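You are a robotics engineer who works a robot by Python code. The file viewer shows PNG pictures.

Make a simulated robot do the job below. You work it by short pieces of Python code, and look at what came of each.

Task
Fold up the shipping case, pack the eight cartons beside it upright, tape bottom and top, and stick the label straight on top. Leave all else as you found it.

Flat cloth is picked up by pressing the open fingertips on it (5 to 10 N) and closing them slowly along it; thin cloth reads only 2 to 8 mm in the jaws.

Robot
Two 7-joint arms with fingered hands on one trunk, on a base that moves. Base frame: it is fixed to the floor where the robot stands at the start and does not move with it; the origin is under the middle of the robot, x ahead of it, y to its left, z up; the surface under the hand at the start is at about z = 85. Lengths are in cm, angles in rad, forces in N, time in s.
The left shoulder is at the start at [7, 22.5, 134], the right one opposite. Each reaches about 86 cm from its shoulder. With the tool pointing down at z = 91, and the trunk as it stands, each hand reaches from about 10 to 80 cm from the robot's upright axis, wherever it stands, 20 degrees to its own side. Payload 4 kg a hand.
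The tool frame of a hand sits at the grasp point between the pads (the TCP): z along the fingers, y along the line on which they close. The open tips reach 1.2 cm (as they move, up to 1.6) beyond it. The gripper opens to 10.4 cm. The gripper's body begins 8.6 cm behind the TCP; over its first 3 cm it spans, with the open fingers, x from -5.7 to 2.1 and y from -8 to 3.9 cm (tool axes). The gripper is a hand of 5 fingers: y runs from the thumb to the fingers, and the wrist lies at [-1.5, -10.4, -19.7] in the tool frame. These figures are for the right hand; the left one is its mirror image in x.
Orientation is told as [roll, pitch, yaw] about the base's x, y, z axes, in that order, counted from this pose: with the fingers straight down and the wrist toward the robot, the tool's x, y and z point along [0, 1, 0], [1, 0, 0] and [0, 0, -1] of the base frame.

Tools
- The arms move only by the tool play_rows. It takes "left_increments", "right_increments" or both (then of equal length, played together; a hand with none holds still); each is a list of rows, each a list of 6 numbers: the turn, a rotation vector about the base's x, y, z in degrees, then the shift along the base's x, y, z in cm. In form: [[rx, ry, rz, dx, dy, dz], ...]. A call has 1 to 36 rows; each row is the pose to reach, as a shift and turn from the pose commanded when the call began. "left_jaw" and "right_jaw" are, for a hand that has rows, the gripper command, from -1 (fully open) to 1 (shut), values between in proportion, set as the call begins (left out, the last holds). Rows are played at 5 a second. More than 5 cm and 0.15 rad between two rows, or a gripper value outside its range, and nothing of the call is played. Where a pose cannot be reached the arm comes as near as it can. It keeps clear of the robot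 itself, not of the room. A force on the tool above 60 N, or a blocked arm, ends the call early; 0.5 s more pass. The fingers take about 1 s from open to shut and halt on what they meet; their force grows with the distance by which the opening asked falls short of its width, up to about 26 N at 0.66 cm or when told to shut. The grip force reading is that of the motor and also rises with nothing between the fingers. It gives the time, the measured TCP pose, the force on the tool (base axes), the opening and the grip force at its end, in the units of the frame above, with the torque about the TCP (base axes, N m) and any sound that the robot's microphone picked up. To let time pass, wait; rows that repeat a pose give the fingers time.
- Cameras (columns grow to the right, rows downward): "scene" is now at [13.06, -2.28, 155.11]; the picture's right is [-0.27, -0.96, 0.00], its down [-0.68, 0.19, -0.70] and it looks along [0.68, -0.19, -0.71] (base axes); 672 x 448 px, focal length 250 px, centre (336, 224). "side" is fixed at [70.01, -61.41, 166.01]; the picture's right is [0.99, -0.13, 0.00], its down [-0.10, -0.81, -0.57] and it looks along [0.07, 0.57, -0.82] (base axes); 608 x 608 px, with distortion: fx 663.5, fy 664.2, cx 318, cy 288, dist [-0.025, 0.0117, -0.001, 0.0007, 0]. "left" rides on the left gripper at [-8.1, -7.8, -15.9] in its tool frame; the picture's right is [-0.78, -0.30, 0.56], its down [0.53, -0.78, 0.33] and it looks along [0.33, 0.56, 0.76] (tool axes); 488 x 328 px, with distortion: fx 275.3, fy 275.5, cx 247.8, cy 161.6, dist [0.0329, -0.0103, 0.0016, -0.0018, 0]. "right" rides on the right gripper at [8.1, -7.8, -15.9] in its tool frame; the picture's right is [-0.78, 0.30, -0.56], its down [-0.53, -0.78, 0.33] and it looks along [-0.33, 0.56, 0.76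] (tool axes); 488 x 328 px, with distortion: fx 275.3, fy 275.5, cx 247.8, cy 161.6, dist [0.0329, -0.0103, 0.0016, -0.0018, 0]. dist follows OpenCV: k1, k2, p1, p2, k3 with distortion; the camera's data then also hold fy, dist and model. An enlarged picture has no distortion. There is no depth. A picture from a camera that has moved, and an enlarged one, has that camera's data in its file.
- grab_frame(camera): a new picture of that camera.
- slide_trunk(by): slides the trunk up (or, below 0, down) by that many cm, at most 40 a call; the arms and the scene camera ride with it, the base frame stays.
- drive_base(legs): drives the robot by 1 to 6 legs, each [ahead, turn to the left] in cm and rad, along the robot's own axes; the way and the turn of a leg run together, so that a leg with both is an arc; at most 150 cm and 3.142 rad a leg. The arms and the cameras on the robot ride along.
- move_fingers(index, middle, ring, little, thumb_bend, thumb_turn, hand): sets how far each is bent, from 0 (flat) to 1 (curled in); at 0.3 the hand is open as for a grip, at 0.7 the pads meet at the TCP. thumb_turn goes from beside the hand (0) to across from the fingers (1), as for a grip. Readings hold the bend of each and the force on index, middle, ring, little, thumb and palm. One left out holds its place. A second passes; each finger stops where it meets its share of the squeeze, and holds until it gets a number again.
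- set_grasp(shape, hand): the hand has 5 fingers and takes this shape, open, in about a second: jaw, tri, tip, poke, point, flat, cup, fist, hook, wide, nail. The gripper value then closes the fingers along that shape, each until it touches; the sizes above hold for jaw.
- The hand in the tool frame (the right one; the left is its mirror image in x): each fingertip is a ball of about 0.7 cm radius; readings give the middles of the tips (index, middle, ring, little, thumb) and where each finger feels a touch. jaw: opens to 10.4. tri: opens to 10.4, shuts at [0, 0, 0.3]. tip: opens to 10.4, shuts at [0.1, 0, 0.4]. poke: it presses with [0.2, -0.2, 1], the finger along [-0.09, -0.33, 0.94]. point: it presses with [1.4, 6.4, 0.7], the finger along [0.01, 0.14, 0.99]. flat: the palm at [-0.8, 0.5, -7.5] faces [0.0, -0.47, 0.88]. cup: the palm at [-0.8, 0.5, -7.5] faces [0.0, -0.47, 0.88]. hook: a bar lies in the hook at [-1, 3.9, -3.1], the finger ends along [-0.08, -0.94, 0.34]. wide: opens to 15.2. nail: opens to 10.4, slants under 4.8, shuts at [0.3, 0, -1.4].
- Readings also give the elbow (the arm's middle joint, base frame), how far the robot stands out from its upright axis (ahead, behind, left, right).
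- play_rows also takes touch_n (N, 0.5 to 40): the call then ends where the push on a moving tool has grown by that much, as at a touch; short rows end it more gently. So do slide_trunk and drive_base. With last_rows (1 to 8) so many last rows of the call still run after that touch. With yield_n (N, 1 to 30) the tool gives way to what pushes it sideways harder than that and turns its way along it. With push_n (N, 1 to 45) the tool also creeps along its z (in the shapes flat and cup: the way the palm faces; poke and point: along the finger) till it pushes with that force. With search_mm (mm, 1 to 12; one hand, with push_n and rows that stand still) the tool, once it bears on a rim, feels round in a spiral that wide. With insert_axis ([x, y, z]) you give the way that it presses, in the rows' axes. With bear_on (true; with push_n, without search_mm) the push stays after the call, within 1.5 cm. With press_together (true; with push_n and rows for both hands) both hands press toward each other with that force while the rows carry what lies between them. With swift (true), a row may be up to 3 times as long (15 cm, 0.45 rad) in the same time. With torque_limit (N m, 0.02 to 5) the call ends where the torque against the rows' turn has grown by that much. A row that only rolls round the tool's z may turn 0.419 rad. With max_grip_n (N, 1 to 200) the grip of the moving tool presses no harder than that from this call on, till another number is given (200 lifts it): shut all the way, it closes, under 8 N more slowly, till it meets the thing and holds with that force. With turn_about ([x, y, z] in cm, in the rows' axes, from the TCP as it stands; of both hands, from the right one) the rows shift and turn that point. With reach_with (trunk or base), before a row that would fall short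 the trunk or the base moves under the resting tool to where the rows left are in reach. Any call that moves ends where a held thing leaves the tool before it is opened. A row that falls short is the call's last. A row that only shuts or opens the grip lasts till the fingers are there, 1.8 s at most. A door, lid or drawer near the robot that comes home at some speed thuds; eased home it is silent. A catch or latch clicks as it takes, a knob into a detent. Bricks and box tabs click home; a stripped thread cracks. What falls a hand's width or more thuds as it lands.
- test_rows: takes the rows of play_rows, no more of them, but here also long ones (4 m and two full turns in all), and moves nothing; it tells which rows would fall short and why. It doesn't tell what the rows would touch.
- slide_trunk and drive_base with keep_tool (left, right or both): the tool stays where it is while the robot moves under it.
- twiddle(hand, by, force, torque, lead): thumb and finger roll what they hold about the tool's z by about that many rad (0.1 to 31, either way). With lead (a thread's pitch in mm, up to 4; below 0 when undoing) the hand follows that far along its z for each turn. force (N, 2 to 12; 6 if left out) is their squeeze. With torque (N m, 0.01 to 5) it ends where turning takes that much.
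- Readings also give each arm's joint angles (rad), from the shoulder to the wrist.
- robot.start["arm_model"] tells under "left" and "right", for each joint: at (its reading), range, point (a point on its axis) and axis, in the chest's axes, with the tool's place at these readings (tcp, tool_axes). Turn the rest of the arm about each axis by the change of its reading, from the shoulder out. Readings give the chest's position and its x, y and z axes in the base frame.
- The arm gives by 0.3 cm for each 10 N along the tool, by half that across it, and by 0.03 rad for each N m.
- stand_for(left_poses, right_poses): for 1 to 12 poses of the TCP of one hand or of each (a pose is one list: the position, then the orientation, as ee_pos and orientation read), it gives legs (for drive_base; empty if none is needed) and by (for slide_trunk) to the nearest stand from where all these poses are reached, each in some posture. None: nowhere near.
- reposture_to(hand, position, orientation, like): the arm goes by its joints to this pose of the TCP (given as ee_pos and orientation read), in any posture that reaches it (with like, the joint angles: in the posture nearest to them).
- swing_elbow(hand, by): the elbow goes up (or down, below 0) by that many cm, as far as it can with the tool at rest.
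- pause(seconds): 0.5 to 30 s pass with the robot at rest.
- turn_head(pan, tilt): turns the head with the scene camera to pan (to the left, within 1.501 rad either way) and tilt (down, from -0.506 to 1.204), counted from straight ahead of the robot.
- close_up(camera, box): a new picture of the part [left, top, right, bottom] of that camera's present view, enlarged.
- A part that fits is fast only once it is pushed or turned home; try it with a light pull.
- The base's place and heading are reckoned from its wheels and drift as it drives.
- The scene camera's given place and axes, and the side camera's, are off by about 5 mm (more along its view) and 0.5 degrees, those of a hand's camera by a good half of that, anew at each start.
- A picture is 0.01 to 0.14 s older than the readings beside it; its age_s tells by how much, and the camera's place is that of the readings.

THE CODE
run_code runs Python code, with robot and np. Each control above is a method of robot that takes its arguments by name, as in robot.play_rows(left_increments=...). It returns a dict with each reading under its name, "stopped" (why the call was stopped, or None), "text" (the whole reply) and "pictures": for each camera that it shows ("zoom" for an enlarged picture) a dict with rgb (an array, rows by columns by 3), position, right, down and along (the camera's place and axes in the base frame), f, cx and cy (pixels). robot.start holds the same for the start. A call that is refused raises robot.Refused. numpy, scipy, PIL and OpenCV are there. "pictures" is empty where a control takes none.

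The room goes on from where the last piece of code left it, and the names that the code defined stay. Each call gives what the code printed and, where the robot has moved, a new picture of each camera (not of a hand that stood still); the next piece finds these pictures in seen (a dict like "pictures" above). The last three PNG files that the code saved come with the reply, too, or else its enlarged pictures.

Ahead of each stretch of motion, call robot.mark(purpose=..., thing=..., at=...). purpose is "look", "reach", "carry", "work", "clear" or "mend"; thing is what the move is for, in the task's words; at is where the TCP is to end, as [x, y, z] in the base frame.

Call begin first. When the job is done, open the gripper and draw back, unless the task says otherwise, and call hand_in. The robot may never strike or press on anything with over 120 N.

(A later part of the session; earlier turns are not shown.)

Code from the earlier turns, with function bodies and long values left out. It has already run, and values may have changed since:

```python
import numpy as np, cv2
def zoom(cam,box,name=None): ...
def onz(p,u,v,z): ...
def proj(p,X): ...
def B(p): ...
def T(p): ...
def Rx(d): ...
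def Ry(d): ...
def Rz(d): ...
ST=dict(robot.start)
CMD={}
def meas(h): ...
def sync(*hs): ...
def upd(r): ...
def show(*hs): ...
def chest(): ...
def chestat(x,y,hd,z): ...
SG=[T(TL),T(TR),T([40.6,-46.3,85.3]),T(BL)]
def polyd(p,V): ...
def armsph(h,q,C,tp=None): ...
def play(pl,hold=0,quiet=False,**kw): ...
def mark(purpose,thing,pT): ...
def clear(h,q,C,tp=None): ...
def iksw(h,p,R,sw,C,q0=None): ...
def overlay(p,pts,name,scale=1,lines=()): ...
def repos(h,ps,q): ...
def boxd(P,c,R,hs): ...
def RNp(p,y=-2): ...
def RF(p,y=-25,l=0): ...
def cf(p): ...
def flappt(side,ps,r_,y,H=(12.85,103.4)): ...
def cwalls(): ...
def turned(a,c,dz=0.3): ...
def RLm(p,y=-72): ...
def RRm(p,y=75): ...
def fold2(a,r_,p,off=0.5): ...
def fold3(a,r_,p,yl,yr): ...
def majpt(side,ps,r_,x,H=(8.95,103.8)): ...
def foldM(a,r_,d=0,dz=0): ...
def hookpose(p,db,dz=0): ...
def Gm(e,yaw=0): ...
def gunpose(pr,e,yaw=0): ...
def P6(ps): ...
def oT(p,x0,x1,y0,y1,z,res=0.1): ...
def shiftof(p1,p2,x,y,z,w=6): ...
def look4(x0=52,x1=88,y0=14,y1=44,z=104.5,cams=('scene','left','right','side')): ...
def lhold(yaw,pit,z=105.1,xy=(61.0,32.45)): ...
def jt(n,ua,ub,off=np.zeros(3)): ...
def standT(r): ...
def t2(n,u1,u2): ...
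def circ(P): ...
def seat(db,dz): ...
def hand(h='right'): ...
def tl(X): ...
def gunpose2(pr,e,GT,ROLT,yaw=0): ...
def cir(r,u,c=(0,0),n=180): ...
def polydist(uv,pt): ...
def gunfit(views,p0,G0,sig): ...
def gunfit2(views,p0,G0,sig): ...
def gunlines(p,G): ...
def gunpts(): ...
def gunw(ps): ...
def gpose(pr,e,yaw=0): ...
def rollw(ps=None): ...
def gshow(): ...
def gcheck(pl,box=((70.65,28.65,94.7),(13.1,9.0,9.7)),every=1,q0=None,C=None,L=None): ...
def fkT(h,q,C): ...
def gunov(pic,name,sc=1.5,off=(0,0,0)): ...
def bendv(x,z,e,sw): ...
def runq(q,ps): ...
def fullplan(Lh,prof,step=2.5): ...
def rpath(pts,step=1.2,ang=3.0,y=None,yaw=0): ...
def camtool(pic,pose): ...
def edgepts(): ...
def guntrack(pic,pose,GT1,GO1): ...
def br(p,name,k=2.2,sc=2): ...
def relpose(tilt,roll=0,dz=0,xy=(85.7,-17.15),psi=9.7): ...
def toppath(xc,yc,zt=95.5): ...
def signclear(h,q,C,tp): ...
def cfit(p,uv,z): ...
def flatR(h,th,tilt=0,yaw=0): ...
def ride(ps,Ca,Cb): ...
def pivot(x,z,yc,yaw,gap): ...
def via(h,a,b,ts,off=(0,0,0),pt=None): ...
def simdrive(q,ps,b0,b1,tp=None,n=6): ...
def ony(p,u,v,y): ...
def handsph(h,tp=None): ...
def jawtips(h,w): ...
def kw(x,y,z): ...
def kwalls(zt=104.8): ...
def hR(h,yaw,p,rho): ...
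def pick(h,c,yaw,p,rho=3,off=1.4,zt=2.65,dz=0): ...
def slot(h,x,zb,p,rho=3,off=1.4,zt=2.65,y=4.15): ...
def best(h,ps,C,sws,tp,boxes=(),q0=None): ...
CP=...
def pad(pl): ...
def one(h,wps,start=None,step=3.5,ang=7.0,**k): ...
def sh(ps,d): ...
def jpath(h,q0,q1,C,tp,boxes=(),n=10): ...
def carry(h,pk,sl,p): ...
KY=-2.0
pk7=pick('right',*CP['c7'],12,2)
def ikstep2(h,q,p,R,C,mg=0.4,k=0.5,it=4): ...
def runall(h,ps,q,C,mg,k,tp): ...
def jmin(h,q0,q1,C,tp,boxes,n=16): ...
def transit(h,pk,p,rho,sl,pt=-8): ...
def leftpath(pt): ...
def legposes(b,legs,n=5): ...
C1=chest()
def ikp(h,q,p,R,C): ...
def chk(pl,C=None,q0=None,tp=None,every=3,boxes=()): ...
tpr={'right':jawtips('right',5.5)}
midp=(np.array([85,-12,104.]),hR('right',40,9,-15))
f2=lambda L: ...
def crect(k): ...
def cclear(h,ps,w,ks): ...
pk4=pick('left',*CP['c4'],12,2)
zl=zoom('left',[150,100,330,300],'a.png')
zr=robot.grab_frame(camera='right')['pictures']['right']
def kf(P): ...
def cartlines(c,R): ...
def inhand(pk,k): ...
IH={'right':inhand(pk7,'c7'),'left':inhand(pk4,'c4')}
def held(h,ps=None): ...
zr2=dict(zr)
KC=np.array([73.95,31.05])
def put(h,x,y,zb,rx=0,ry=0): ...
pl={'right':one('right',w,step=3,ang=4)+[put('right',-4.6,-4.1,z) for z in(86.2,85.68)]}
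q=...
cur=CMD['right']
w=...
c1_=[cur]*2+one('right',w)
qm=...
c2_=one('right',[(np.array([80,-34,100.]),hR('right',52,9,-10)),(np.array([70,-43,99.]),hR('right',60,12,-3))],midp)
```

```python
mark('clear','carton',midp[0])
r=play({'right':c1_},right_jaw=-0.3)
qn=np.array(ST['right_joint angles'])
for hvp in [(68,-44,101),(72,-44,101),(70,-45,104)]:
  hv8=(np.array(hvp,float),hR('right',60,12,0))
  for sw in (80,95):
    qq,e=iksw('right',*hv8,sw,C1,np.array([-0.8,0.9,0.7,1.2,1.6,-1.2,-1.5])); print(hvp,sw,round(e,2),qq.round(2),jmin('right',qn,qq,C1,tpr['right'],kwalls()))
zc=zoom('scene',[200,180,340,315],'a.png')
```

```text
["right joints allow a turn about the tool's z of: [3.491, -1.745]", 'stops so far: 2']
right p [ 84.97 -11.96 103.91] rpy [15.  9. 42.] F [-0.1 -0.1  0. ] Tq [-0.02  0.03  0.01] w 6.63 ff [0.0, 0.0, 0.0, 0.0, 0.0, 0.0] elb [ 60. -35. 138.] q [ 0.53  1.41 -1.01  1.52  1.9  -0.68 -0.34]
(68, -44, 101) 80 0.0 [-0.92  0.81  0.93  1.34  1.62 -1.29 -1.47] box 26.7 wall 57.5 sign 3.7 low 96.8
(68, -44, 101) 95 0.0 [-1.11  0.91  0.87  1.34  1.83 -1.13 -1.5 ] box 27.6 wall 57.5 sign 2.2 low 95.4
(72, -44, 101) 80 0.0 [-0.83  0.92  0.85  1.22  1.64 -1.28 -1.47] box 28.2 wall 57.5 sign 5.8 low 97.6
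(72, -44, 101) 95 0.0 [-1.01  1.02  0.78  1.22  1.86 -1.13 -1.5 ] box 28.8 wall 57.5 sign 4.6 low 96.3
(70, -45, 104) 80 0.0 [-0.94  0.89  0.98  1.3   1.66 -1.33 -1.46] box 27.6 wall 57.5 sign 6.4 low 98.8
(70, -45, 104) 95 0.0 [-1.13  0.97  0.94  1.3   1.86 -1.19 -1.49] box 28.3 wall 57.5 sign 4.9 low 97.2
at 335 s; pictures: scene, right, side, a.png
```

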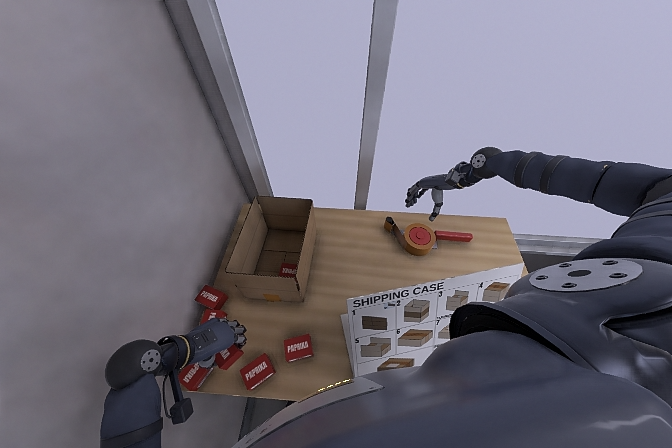

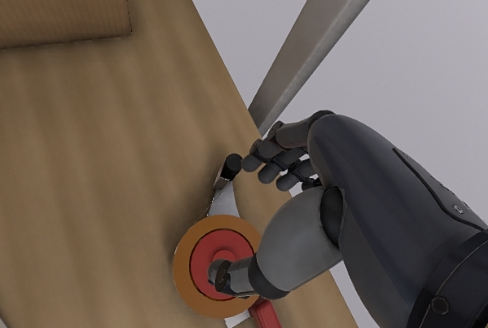

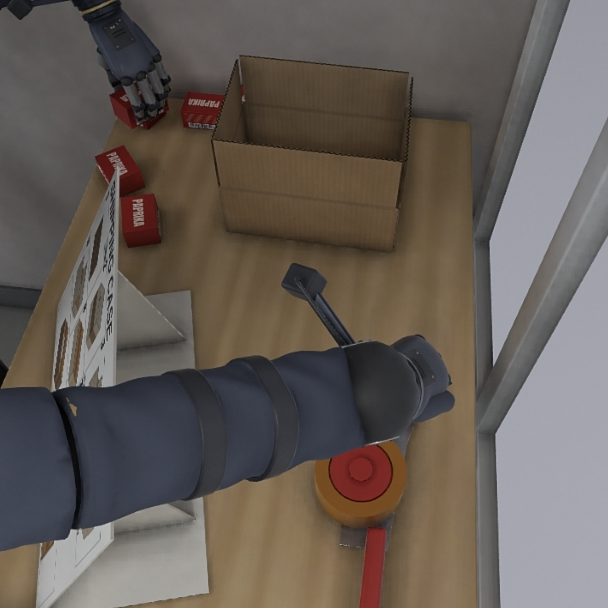

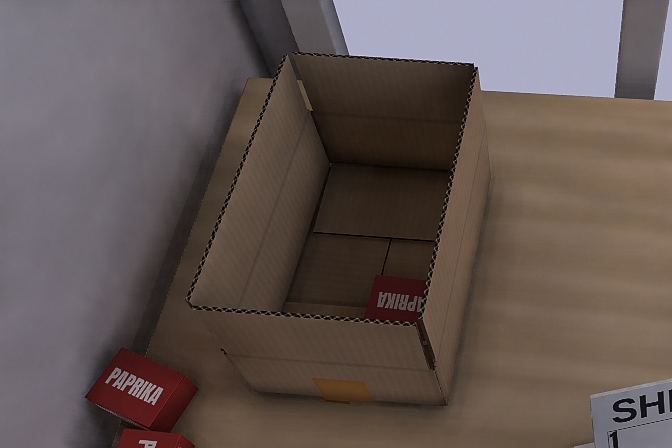

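```python
hv8=(np.array([69.,-44.5,102.5]),hR('right',60,12,0)); q8,e=iksw('right',*hv8,80,C1,np.array([-0.9,0.9,0.9,1.3,1.6,-1.3,-1.5])); print(jmin('right',qn,q8,C1,tpr['right'],kwalls()))
mark('reach','carton',hv8[0])
r=repos('right',hv8,q8); print([l for l in r['text'].split('\n') if 'leant' in l or 'sound' in l])
zr=robot.grab_frame(camera='right')['pictures']['right']; br(zr,'a.png',1.2,2)
```

```text
box 27.1 wall 57.5 sign 5.0 low 97.8
right p [ 69.12 -44.51 102.45] rpy [-0. 12. 60.] F [-0.   0.5  0.6] Tq [ 0.   -0.01 -0.01] w 6.63 ff [0.0, 0.0, 0.0, 0.0, 0.0, 0.0] elb [ 39. -39. 130.] q [-0.89  0.83  0.97  1.32  1.6  -1.34 -1.47]
swivel 77
[]
at 340 s; pictures: scene, right, side, a.png
```

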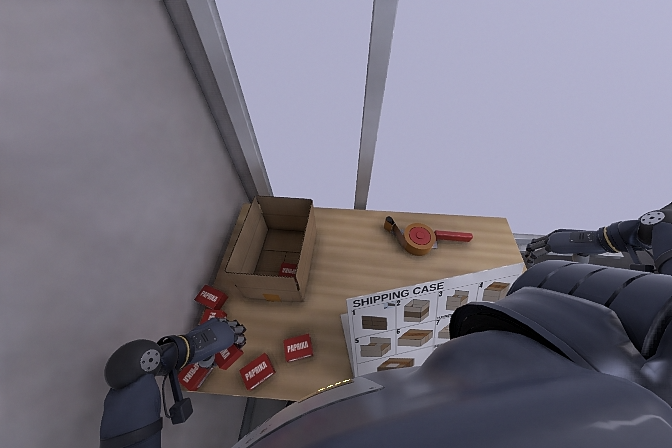

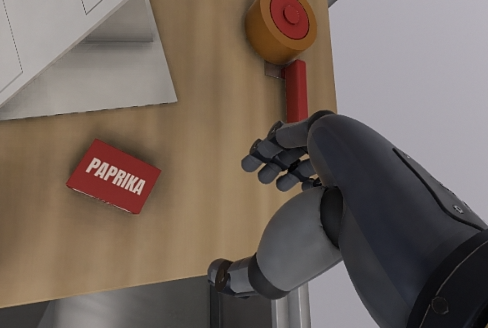

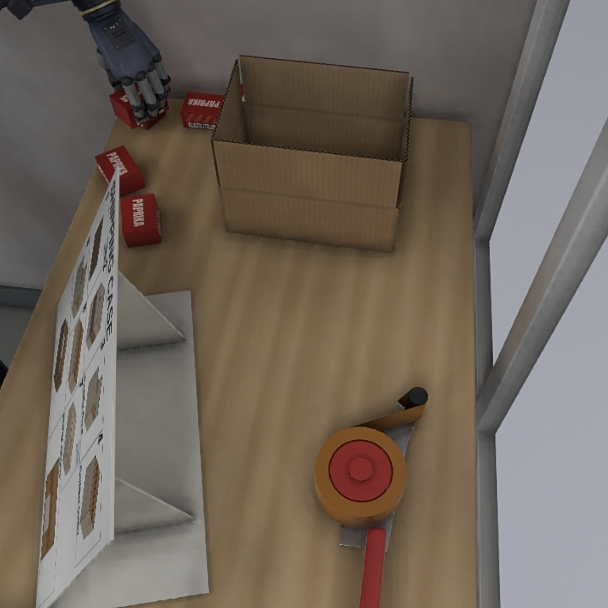

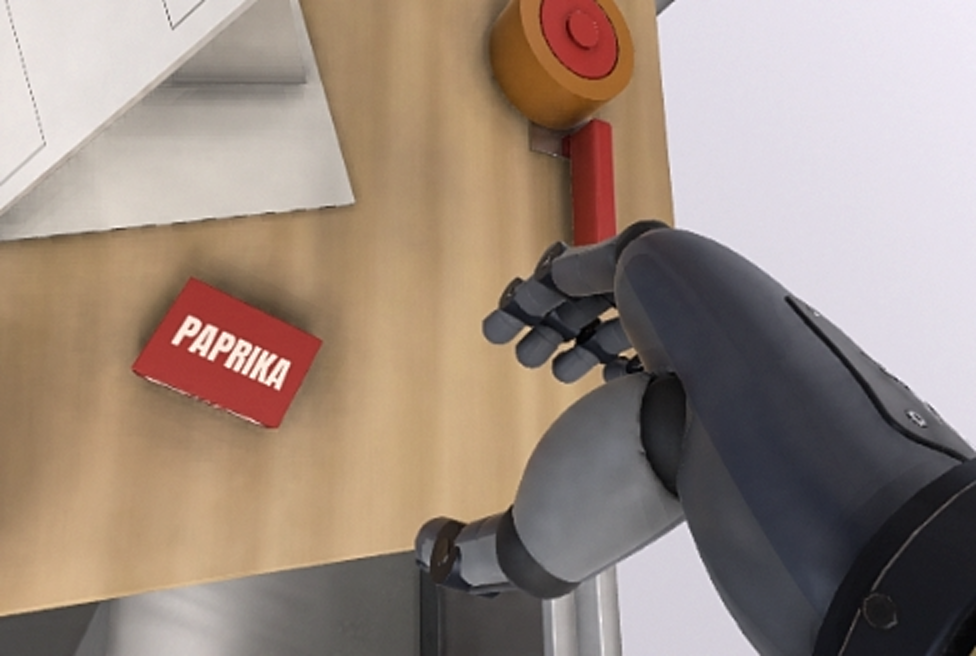

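```python
print('c8',cfit(zr,f2([(191,277),(322,340),(277,427),(133,369)]),89.0))
print('sign foot corner',T(onz(zr,*f2([(354,203)])[0],85.2)),T(onz(zr,*f2([(0,240)])[0],85.2)))
p0_=robot.start['pictures']['scene']; br(p0_,'a.png',1.2,2); print(T(p0_['position']))
for n in ['z1','z2','z3','zS','zD','zg','zw','zw2','zs2','zs3','zA','zB','zC','zL','zgun','zgs','zh']:
    v=globals().get(n)
    if isinstance(v,dict) and 'rgb' in v:
        uv=proj(v,[B(np.array([46,-46,90.]))])[0]; print(n,T(v['position']).round(0),round(v['f']),uv.round(0),v['rgb'].shape)
```

```text
c8 (array([ 61.97, -40.42]), np.float64(6.96), np.float64(5.05), np.float64(155.0), np.float64(155.3))
sign foot corner [ 68.89 -29.83  85.2 ] [ 51.81 -34.64  85.2 ]
[ 13.22   0.95 155.11]
z1 [ 53.  40. 121.] 504 [ 543. -596.] (327, 488, 3)
z2 [ 29.   9. 164.] 1020 [785. 925.] (448, 672, 3)
z3 [ 36.  10. 163.] 1869 [2507.  783.] (448, 672, 3)
zS [ 13.   1. 155.] 701 [683. 323.] (448, 672, 3)
zD [ 83. -43. 166.] 874 [-83. 776.] (608, 608, 3)
zg [ 83. -43. 166.] 1344 [-642.  869.] (608, 608, 3)
zw [ 13.   1. 155.] 623 [868.  81.] (448, 672, 3)
zw2 [ 13.   1. 155.] 488 [821. 585.] (448, 672, 3)
zs2 [ 13.   1. 155.] 1402 [1058.  730.] (448, 672, 3)
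zs3 [ 83. -43. 166.] 2006 [-516. 2034.] (608, 608, 3)
zA [ 83. -43. 166.] 3936 [-1402.  2428.] (608, 608, 3)
zB [ 83. -43. 166.] 3098 [-1595.  1981.] (608, 608, 3)
zC [ 13.   1. 155.] 1495 [1757.  390.] (448, 672, 3)
zL [ 40.  33. 116.] 684 [-4209.  1585.] (327, 488, 3)
zgun [ 68.   0. 137.] 747 [545. 800.] (327, 488, 3)
zgs [ 30.   6. 163.] 1495 [ 966. 1124.] (448, 672, 3)
zh [ 78.  -3. 135.] 275 [10650337.  3777245.] (328, 488, 3)
at 340 s; pictures: a.png
```

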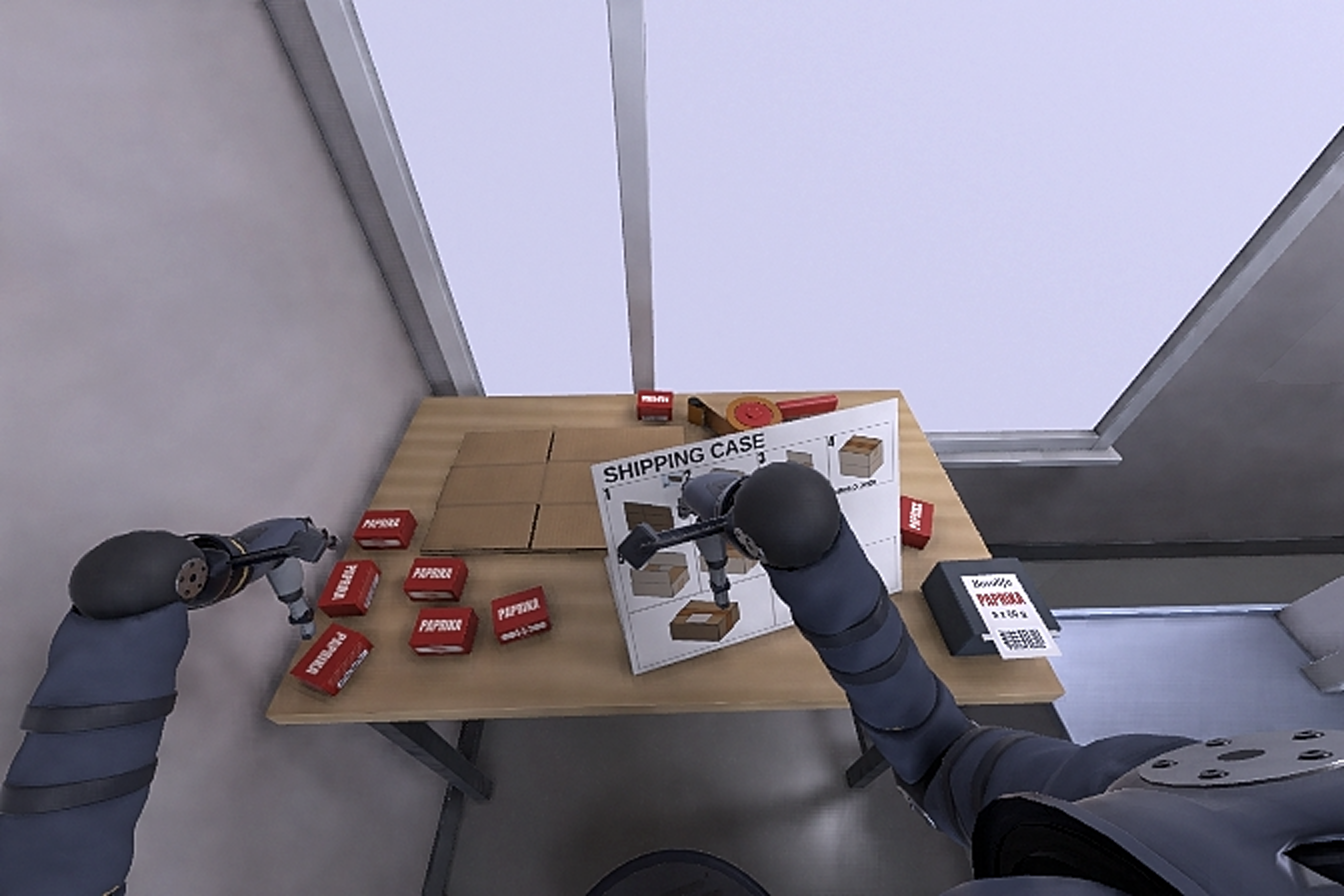

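```python
print('printer',T(onz(p0_,461,295,85)),T(onz(p0_,474,327,85)))
CP['c8']=((62.0,-40.35),65); pk8=pick('right',*CP['c8'],12,2)
d=one('right',[sh(pk8,(1.5,-1.5,8.5)),sh(pk8,(0,0,3.5)),pk8],step=2.5,ang=5)
q=chk({'right':d},tp={'right':jawtips('right',7.3)},every=3)
mark('reach','carton',pk8[0])
r=play({'right':d},right_jaw=-0.42)
if not r['stopped']:
    IH['right']=inhand(pk8,'c8')
    u=[pk8]*4+one('right',[sh(pk8,(0.5,-0.6,4)),(np.array([65.5,-43,97.]),hR('right',63,12,1)),(np.array([71.,-44.5,102.]),hR('right',60,12,0))],step=3)
    chk({'right':u},tp=tpr,every=0)
    mark('carry','carton',u[-1][0])
    r=play({'right':u},right_jaw=1,max_grip_n=10); hand('right')
    zr=robot.grab_frame(camera='right')['pictures']['right']; overlay(zr,[],'a.png',2,cartlines(*held('right')))
```

```text
printer [ 50.65 -38.81  85.  ] [ 40.79 -38.66  85.  ]
0 r [ 68. -44. 102.] elb [ 38. -37. 127.] [-0.8  0.7  1.   1.4  1.5 -1.4 -1.5]
3 r [ 63. -42.  97.] elb [ 34. -33. 122.] [-0.7  0.5  1.1  1.5  1.3 -1.5 -1.6]
6 r [ 61. -40.  91.] elb [ 33. -30. 119.] [-0.6  0.4  1.   1.4  1.2 -1.4 -1.7]
8 r [ 61. -40.  88.] elb [ 34. -29. 119.] [-0.6  0.4  1.   1.3  1.2 -1.3 -1.8]
n 9 {'r sign': (2.8, 6, 24), 'r err': (-0.0, 8, 0), 'arms': (34.0, 0, 0)}
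["right joints allow a turn about the tool's z of: [1.745, -2.443]", 'stops so far: 2']
right p [ 60.79 -39.71  87.79] rpy [-2. 12. 65.] F [0.2 0.3 0.4] Tq [ 0.03  0.02 -0.02] w 7.2 ff [0.0, 0.0, 0.0, 0.1, 0.0, 0.1] elb [ 34. -33. 123.] q [-0.75  0.53  0.76  1.3   1.42 -1.16 -1.74]
n 12 {'r sign': (3.5, 5, 24), 'r err': (-0.0, 11, 0), 'arms': (34.0, 0, 0)}
["right joints allow a turn about the tool's z of: [5.236, -1.92]", 'stops so far: 2']
right p [ 71.03 -44.56 102.04] rpy [ 0. 12. 60.] F [ 0.6  0.5 -0.2] Tq [-0.    0.05 -0.03] w 4.77 ff [4.9, 2.4, 1.8, 0.2, 9.1, 0.0] elb [ 41. -38. 128.] q [-0.77  0.85  0.94  1.25  1.52 -1.39 -1.47]
tips [[0.63, 3.09, 0.43], [-1.17, 3.14, 0.42], [-2.87, 3.0, -0.02], [-4.23, 2.83, -1.19], [0.07, -3.35, 0.32]]
bend [0.52, 0.52, 0.53, 0.56, 0.52, 1.0] ff [4.9, 2.4, 1.8, 0.2, 9.1, 0.0] grip 9.7
['right_touch: [[0.61, 2.61, 0.62], [-1.11, 2.57, 0.49], [-2.75, 2.41, 0.11], -, [-0.07, -2.66, 0.2]]']
at 346 s; pictures: scene, right, side, a.png
```

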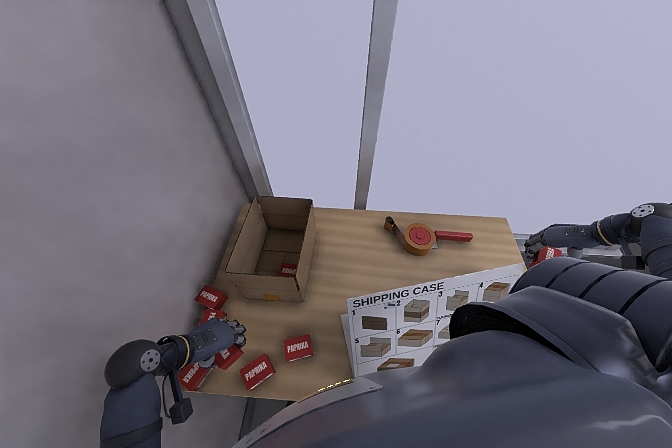

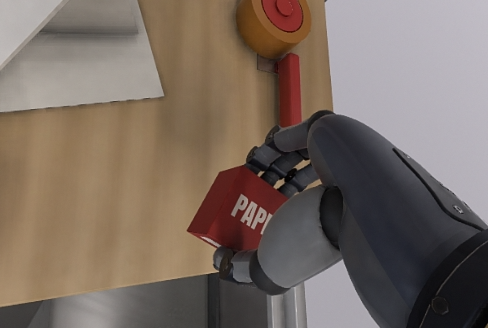

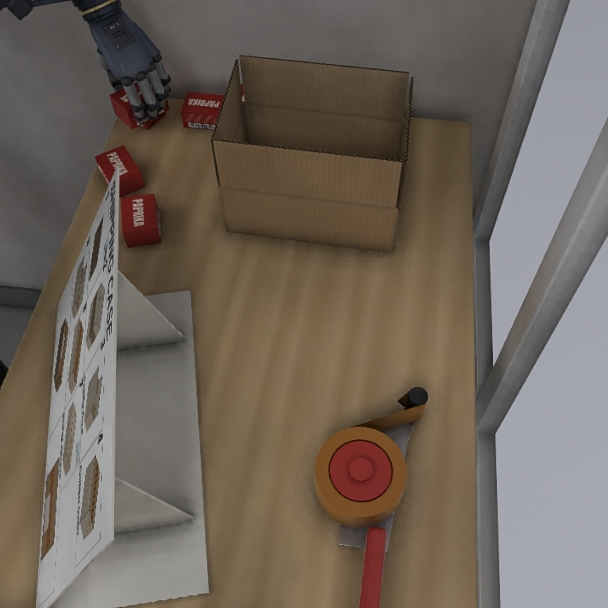

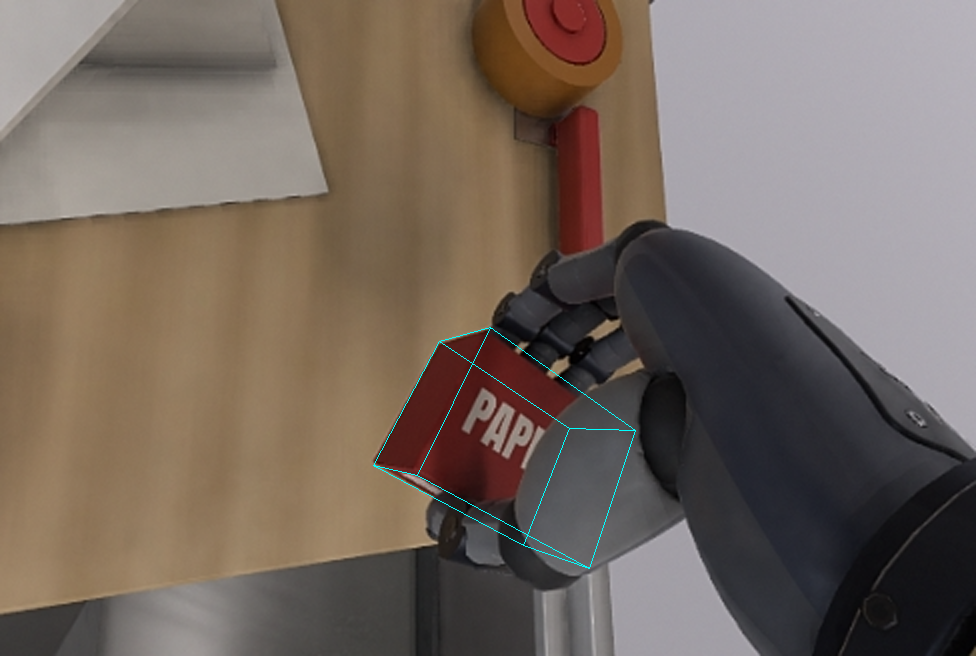

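```python
qn=np.array(ST['right_joint angles'])
A_=T(onz(zc,374,276,89.6)); print('A far-left top corner',kf(A_).round(2),kf(T(onz(zc,424,279,89.6))).round(2))
for tgt in [(85,-10,105,40,9,-10),(83,5,110,25,12,-8),(80,14,112,15,12,-8)]:
  hp=(np.array(tgt[:3],float),hR('right',*tgt[3:]))
  for sw in (100,115):
    qq,e=iksw('right',*hp,sw,C1,np.array([0.9,1.1,-1.3,1.7,1.2,-0.9,0.6])); print(tgt,sw,round(e,2),qq.round(2),jmin('right',qn,qq,C1,tpr['right'],kwalls()))
```

```text
A far-left top corner [-1.98 -0.43 89.6 ] [-1.81 -5.4  89.6 ]
(85, -10, 105, 40, 9, -10) 100 0.0 [ 0.42  1.39 -0.83  1.64  1.6  -0.7  -0.1 ] box 26.8 wall 57.5 sign 7.1 low 99.0
(85, -10, 105, 40, 9, -10) 115 0.0 [ 1.57  1.41 -2.16  1.64  1.81 -0.51 -0.14] box 19.4 wall 51.4 sign 5.5 low 97.8
(83, 5, 110, 25, 12, -8) 100 0.0 [ 1.41  1.17 -1.77  1.87  1.12 -0.87  0.96] box 12.2 wall 43.2 sign 5.7 low 97.2
(83, 5, 110, 25, 12, -8) 115 0.0 [ 1.83  1.08 -2.32  1.87  1.17 -0.67  1.08] box 6.9 wall 37.8 sign 4.7 low 96.2
(80, 14, 112, 15, 12, -8) 100 0.0 [ 1.52  0.93 -1.85  1.93  1.   -1.05  1.45] box 5.3 wall 33.1 sign 4.7 low 95.9
(80, 14, 112, 15, 12, -8) 115 0.0 [ 1.81  0.83 -2.24  1.93  1.06 -0.86  1.59] box 2.2 wall 29.8 sign 3.8 low 95.1
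at 346 s; pictures: none, as the robot has not moved
```

```python
hp=(np.array([83,5,110.]),hR('right',25,12,-8)); qq,e=iksw('right',*hp,100,C1,np.array([1.4,1.17,-1.8,1.87,1.1,-0.9,0.96]))
mark('carry','carton',put('right',-3,-4.1,85.7)[0])
r=repos('right',hp,qq); print([l for l in r['text'].split('\n') if 'leant' in l or 'sound' in l]); print(ST['right_width'],ST['right_grip_force'])
w=[(np.array([79.5,18,110.3]),hR('right',8,12,-5)),put('right',1.6,-3.9,105.3,2),put('right',1.4,-4.0,98),put('right',1.1,-4.1,88.6)]
pB={'right':one('right',w,step=3.3,ang=6)+[put('right',x,-4.1,z) for x,z in [(0.9,87.7),(0.2,87.6),(-1,87.6),(-2.3,87.6),(-3.5,87.6),(-4.4,87.6),(-4.9,87.6),(-4.9,87.6),(-3.9,87.6),(-3.1,87.3),(-3.0,86.5),(-3.0,85.72)]]}
for MODEL in ([.6,1],[.5,0],[.5,.5]): q=chk(pB,every=0,tp=tpr,boxes=kwalls())
print(q['right'].round(1),clear('right',q['right'],C1))
```

```text
right p [ 83.08   5.07 110.03] rpy [ 8. 12. 27.] F [-0.3 -0.5 -0.2] Tq [-0.03 -0.01  0.01] w 4.76 ff [4.8, 2.3, 1.7, 0.2, 8.9, 0.0] elb [ 67. -28. 140.] q [ 1.36  1.18 -1.71  1.88  1.11 -0.89  0.94]
swivel 98
[]
4.76 9.7
n 26 {'r sign': (9.8, 25, 11), 'r err': (-0.0, 25, 0), 'r box': (0.7, 25, 18), 'arms': (12.4, 21, 0)}
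n 26 {'r sign': (10.0, 20, 12), 'r err': (-0.0, 25, 0), 'r box': (0.7, 25, 18), 'arms': (12.4, 21, 0)}
n 26 {'r sign': (10.0, 20, 12), 'r err': (-0.0, 25, 0), 'r box': (0.7, 25, 18), 'arms': (12.4, 21, 0)}
[ 1.   0.1 -1.8  1.2  0.7 -1.2  1.9] sign 10.1(11) wall 13.9(18) elb [ 67.   1. 126.]
at 351 s; pictures: scene, right, side
```

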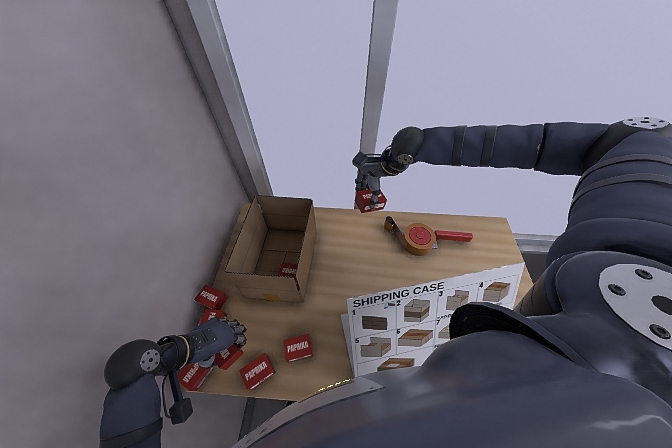

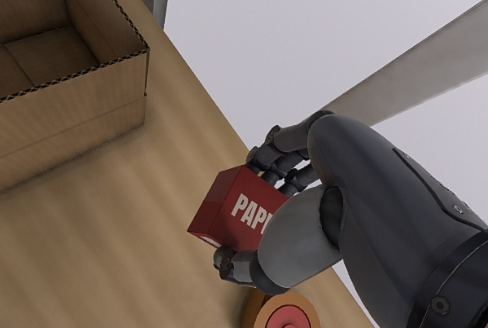

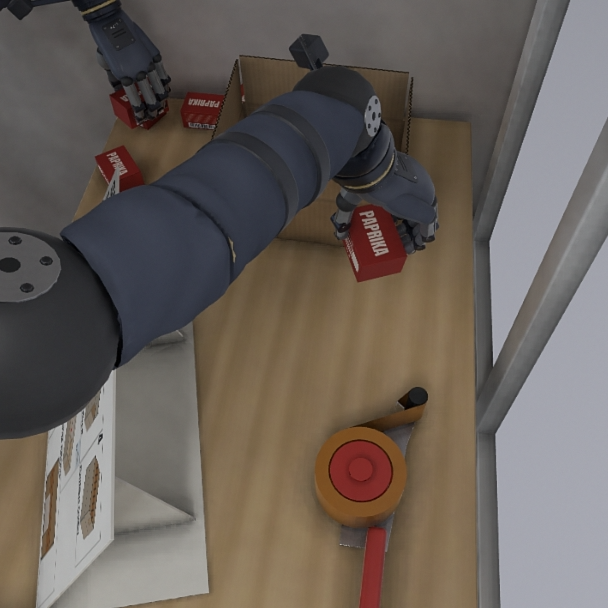

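```python
w=[(np.array([79.5,18,110.5]),hR('right',8,12,-5)),put('right',1.9,-3.7,106.6,2),put('right',1.6,-3.8,103.6,0.5),put('right',1.4,-4.0,97),put('right',1.1,-4.1,88.8)]
pB={'right':one('right',w,step=3.0,ang=6)+[put('right',x,-4.1,z) for x,z in [(0.9,87.7),(0.2,87.6),(-1,87.6),(-2.3,87.6),(-3.5,87.6),(-4.4,87.6),(-4.9,87.6),(-4.9,87.6),(-3.9,87.6),(-3.1,87.3),(-3.0,86.5),(-3.0,85.72)]]}
r=play(pB,hold=2); print(T(ST['right_mean force']),kf(held('right')[0]))
zc=zoom('scene',[200,180,340,315],'a.png'); zr=robot.grab_frame(camera='right')['pictures']['right']; br(zr,'b.png',2.2,2)
```

```text
["right joints allow a turn about the tool's z of: [0.873, -1.222]", 'stops so far: 2']
right p [70.82 28.5  88.39] rpy [-2. 12. -3.] F [0.3 0.4 0.4] Tq [ 0.01  0.   -0.01] w 4.74 ff [5.0, 2.3, 1.2, 0.2, 8.8, 0.1] elb [ 67.   1. 125.] q [ 1.    0.15 -1.83  1.17  0.67 -1.22  1.92]
[ 0.27  0.03 -0.07] [-3.11 -4.06 87.74]
at 357 s; pictures: scene, right, side, a.png, b.png
```

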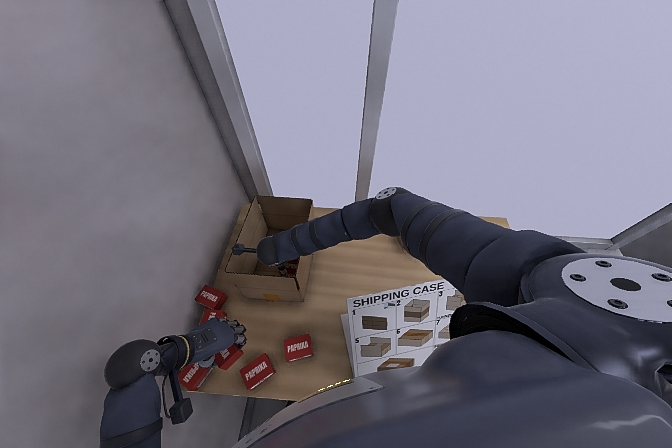

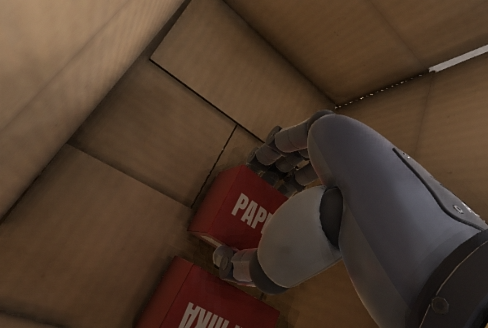

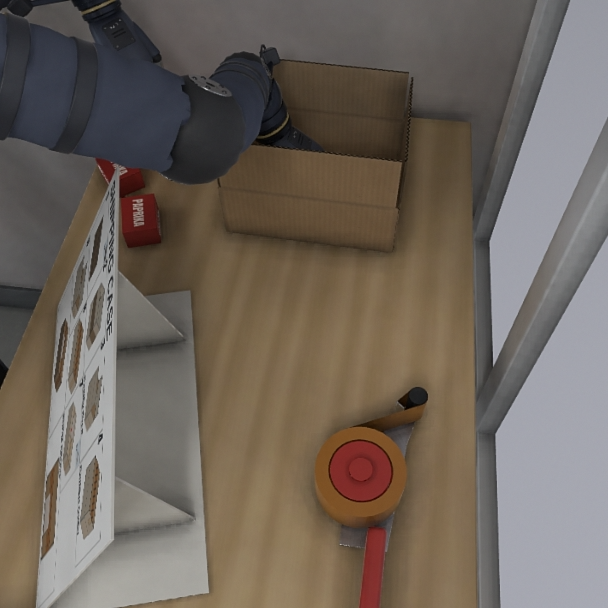

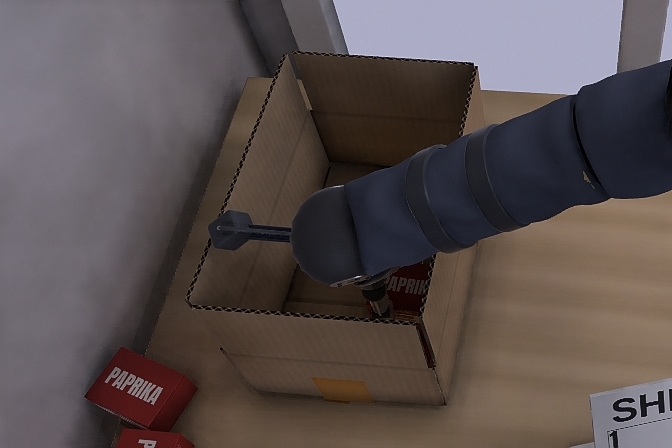

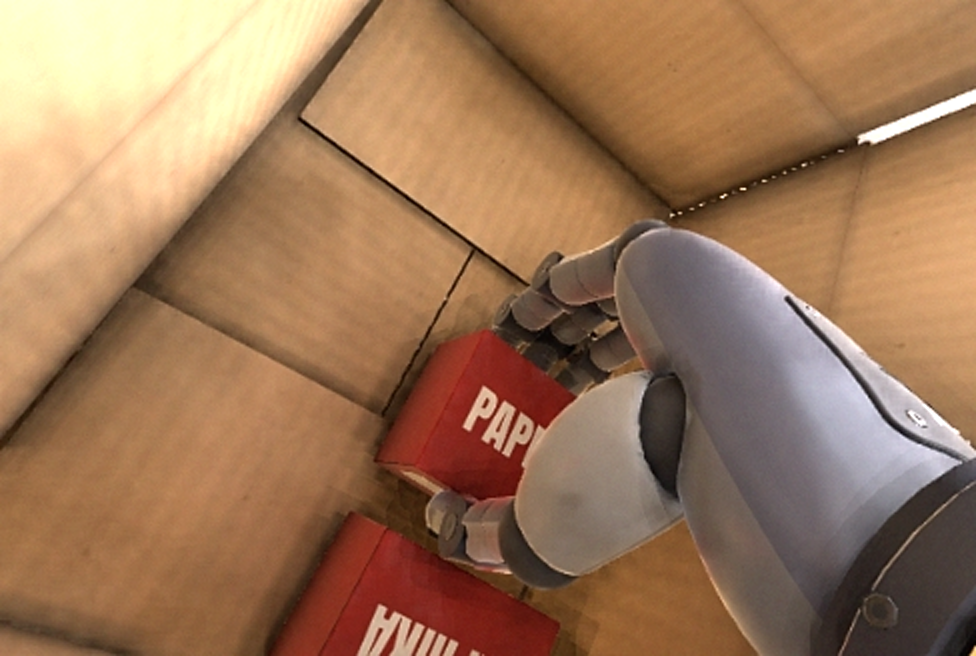

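```python
for uv in [(425,392),(432,389),(243,399),(246,394)]: print('foot',T(onz(p0_,*uv,0)).round(1))
print('base rim',[T(onz(p0_,*uv,z)).round(1) for uv,z in [((338,425),25),((300,441),25),((380,443),25)]])
print(ST['stands out'])
cur=CMD['right']; rpark=(np.array([78.,0,112]),hR('right',28,12,-8))
w=[sh(cur,(0.15,0,5)),(kw(-2.2,-2.7,100),hR('right',KY,12,1)),(kw(-1.2,-3.2,108),hR('right',KY+3,12,-4)),(np.array([76,17,111.]),hR('right',14,12,-8)),rpark]
c1_=[cur]*2+one('right',w); chk({'right':c1_},tp={'right':jawtips('right',5.6)},boxes=kwalls(),every=0)
mark('clear','carton',rpark[0])
r=play({'right':c1_},right_jaw=-0.1)
zc=zoom('scene',[200,180,340,315],'a.png')
LEGS=[[-4,np.radians(58)],[-12.5,0],[0,np.radians(-57)],[7.5,0]]
C1=chest(); b0=(C1[0][0],C1[0][1],np.degrees(np.arctan2(C1[1][1,0],C1[1][0,0])))
def ridechk(legs,boxes=()):
    C=chest(); b0=(C[0][0],C[0][1],np.degrees(np.arctan2(C[1][1,0],C[1][0,0]))); M={}
    for b in legposes(b0,legs,8):
        Cb=chestat(*b,C[0][2])
        for h in('left','right'):
            P,r_=armsph(h,np.array(ST[h+'_joint angles']),Cb)
            for k,v in (('wall',(54-P[:,1]-r_).min()),('sign',(polyd(P,SG)-r_).min()),('win',(100.5-P[:,0]-r_).min()),('box',min([(boxd(P,np.array(x[0]),Rz(x[2]),np.array(x[1]))-r_).min() for x in boxes]+[99]))): M[h[0]+k]=min(M.get(h[0]+k,99),round(float(v),1))
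    print('end',np.round(b,1),M,{h:ride(meas(h),C,Cb)[0].round(0) for h in('left','right')})
ridechk(LEGS,kwalls())
```

```text
foot [ 41.5 -46.7   0. ]
foot [ 42.7 -50.7   0. ]
foot [41.6 47.9  0. ]
foot [43.7 46.9  0. ]
base rim [array([26.8, -0.3, 25. ]), array([22.4, 14.8, 25. ]), array([ 20.7, -16.6,  25. ])]
[57.1, 27.0, 35.2, 33.0]
n 17 {'r sign': (10.0, 1, 11), 'r err': (-0.0, 16, 0), 'r box': (0.7, 4, 25), 'arms': (13.8, 0, 0)}
["right joints allow a turn about the tool's z of: [2.269, -3.491]", 'stops so far: 2']
right p [ 78.21  -0.38 111.99] rpy [ 8. 12. 30.] F [-0.4 -0.1  0.8] Tq [-0.04  0.02 -0.03] w 5.61 ff [0.0, 0.0, 0.0, 0.1, 0.0, 0.0] elb [ 62. -34. 142.] q [ 1.4   1.41 -1.74  2.09  1.14 -0.88  0.85]
end [27.8 -4.4 28.9] {'lwall': 5.4, 'lsign': 9.7, 'lwin': 46.4, 'lbox': 6.5, 'rwall': 1.2, 'rsign': 10.1, 'rwin': 10.7, 'rbox': 5.3} {'left': array([47., 26., 97.]), 'right': array([ 82., -11., 112.])}
at 362 s; pictures: scene, right, side, a.png
```

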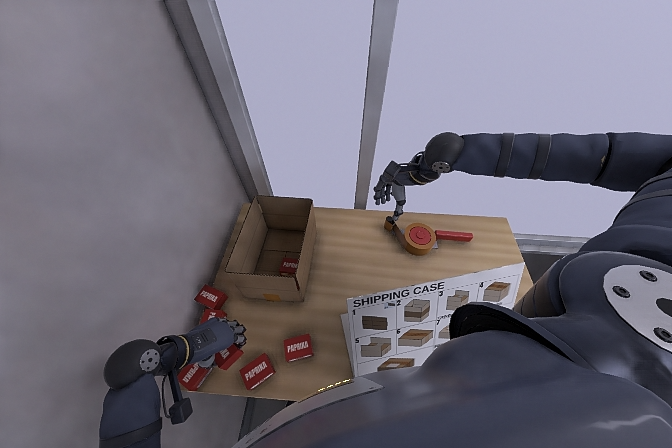

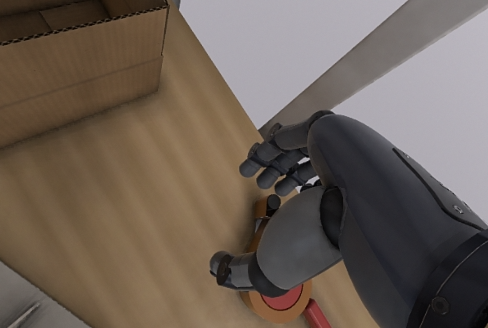

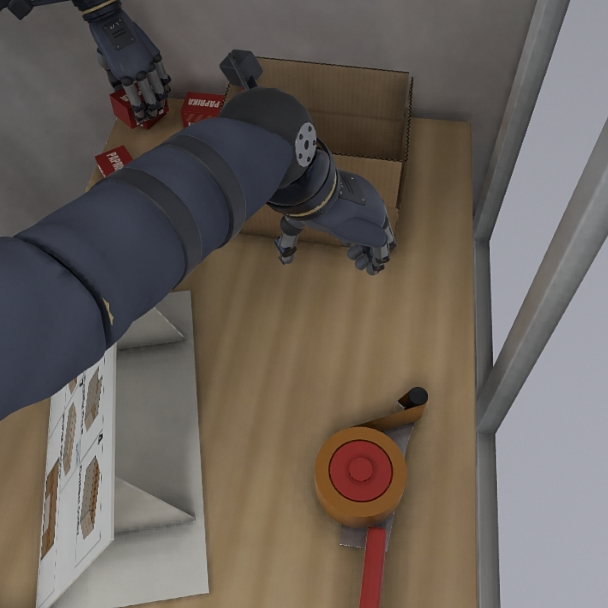

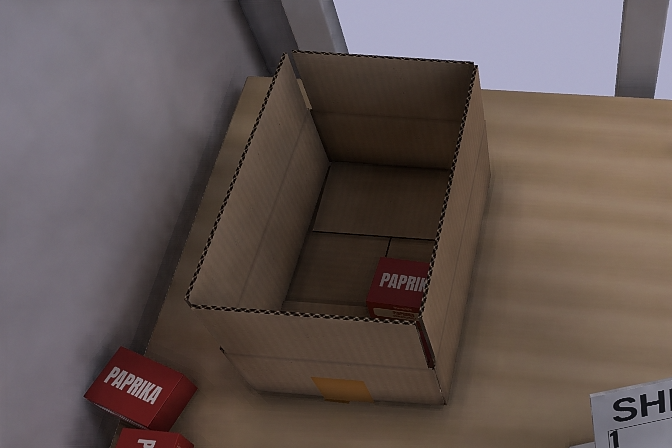

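```python
for L in ([[-10,55],[-10.5,0],[0,-54],[11,0]],[[-13,58],[-7.5,0],[0,-57],[11.5,0]],[[-22,72],[0,-71],[13.5,0]],[[-8,50],[-13.5,0],[0,-49],[12.5,0]]):
    ridechk([[a_,np.radians(t_)] for a_,t_ in L],kwalls())
```

```text
end [27.1 -5.4 28.9] {'lwall': 6.3, 'lsign': 9.0, 'lwin': 47.1, 'lbox': 7.2, 'rwall': 7.9, 'rsign': 5.8, 'rwin': 11.4, 'rbox': 5.3} {'left': array([46., 25., 97.]), 'right': array([ 81., -12., 112.])}
end [26.9 -4.7 28.9] {'lwall': 6.6, 'lsign': 9.7, 'lwin': 47.2, 'lbox': 7.4, 'rwall': 8.4, 'rsign': 5.4, 'rwin': 11.5, 'rbox': 5.4} {'left': array([46., 25., 97.]), 'right': array([ 81., -12., 112.])}
end [27.  -4.4 28.9] {'lwall': 7.0, 'lsign': 10.0, 'lwin': 47.2, 'lbox': 7.3, 'rwall': 8.6, 'rsign': 3.6, 'rwin': 11.5, 'rbox': 5.3} {'left': array([46., 26., 97.]), 'right': array([ 81., -11., 112.])}
end [27.6 -5.7 28.9] {'lwall': 6.2, 'lsign': 8.5, 'lwin': 46.5, 'lbox': 6.6, 'rwall': 9.6, 'rsign': 4.8, 'rwin': 10.8, 'rbox': 5.3} {'left': array([47., 24., 97.]), 'right': array([ 82., -13., 112.])}
at 362 s; pictures: none, as the robot has not moved
```

```python
LEGS=[[-10,float(np.radians(55))],[-11,0],[0,float(np.radians(-54))],[11.6,0]]; ridechk(LEGS,kwalls())
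mark('carry','carton',(46.5,24.5,96.7))
r=upd(robot.drive_base(legs=LEGS)); print(r['stopped']); sync(); show()
C1=chest(); print(C1[0],np.degrees(np.arctan2(C1[1][1,0],C1[1][0,0])),[l for l in r['text'].split('\n') if 'leant' in l or 'sound' in l or 'bump' in l])
```

```text
end [27.5 -5.6 28.9] {'lwall': 6.3, 'lsign': 8.6, 'lwin': 46.6, 'lbox': 6.7, 'rwall': 7.9, 'rsign': 5.6, 'rwin': 10.9, 'rbox': 5.3} {'left': array([47., 24., 97.]), 'right': array([ 82., -13., 112.])}
None
left p [46.79 23.99 96.49] rpy [  2.   8. -41.] F [ 1.   0.2 -0.7] Tq [-0.03  0.02  0.02] w 4.79 ff [5.2, 3.0, 1.4, 0.1, 9.7, 0.1] elb [ 12.  20. 112.] q [-0.31  0.21 -0.07  2.14  0.61 -1.51 -1.02]
right p [ 81.83 -12.56 111.9 ] rpy [ 8. 12. 31.] F [ 0.1 -0.3 -0.4] Tq [-0.03  0.01  0.03] w 5.61 ff [0.1, 0.0, 0.1, 0.0, 0.0, 0.0] elb [ 66. -47. 142.] q [ 1.39  1.4  -1.74  2.09  1.13 -0.89  0.86]
[ 27.71  -5.62 143.63] 28.797807483299955 []
at 369 s; pictures: scene, right, left, side
```

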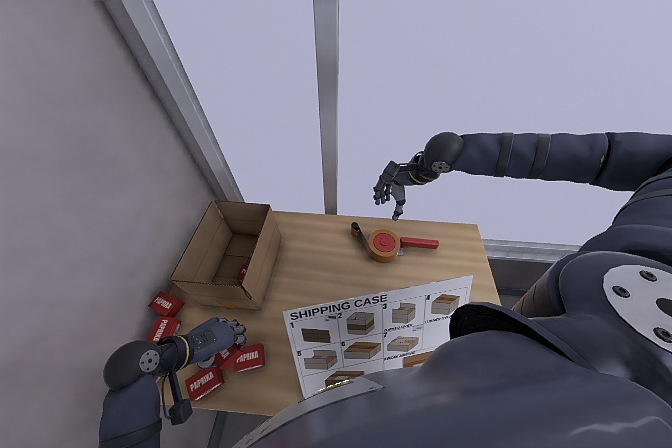

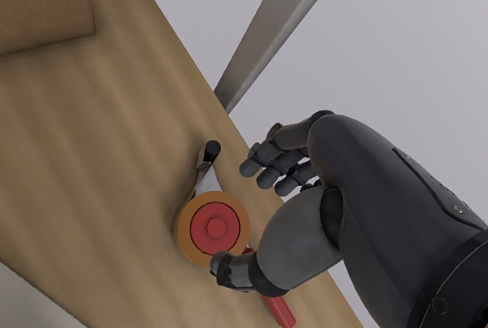

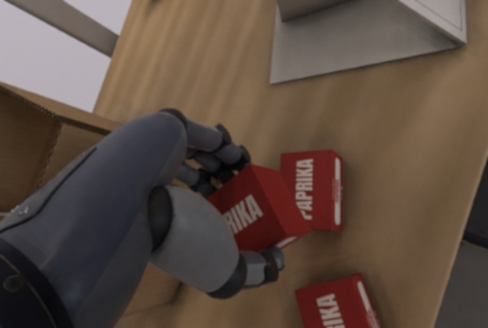

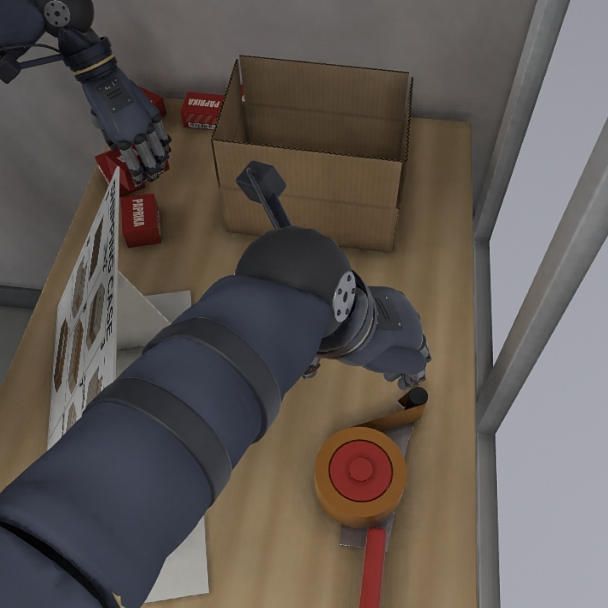

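```python
zc=zoom('scene',[160,190,295,320],'a.png'); zs=zoom('scene',[135,280,275,410],'b.png'); zc2=zoom('side',[190,35,430,275],'c.png')
```

```text
at 369 s; pictures: a.png, b.png, c.png
```

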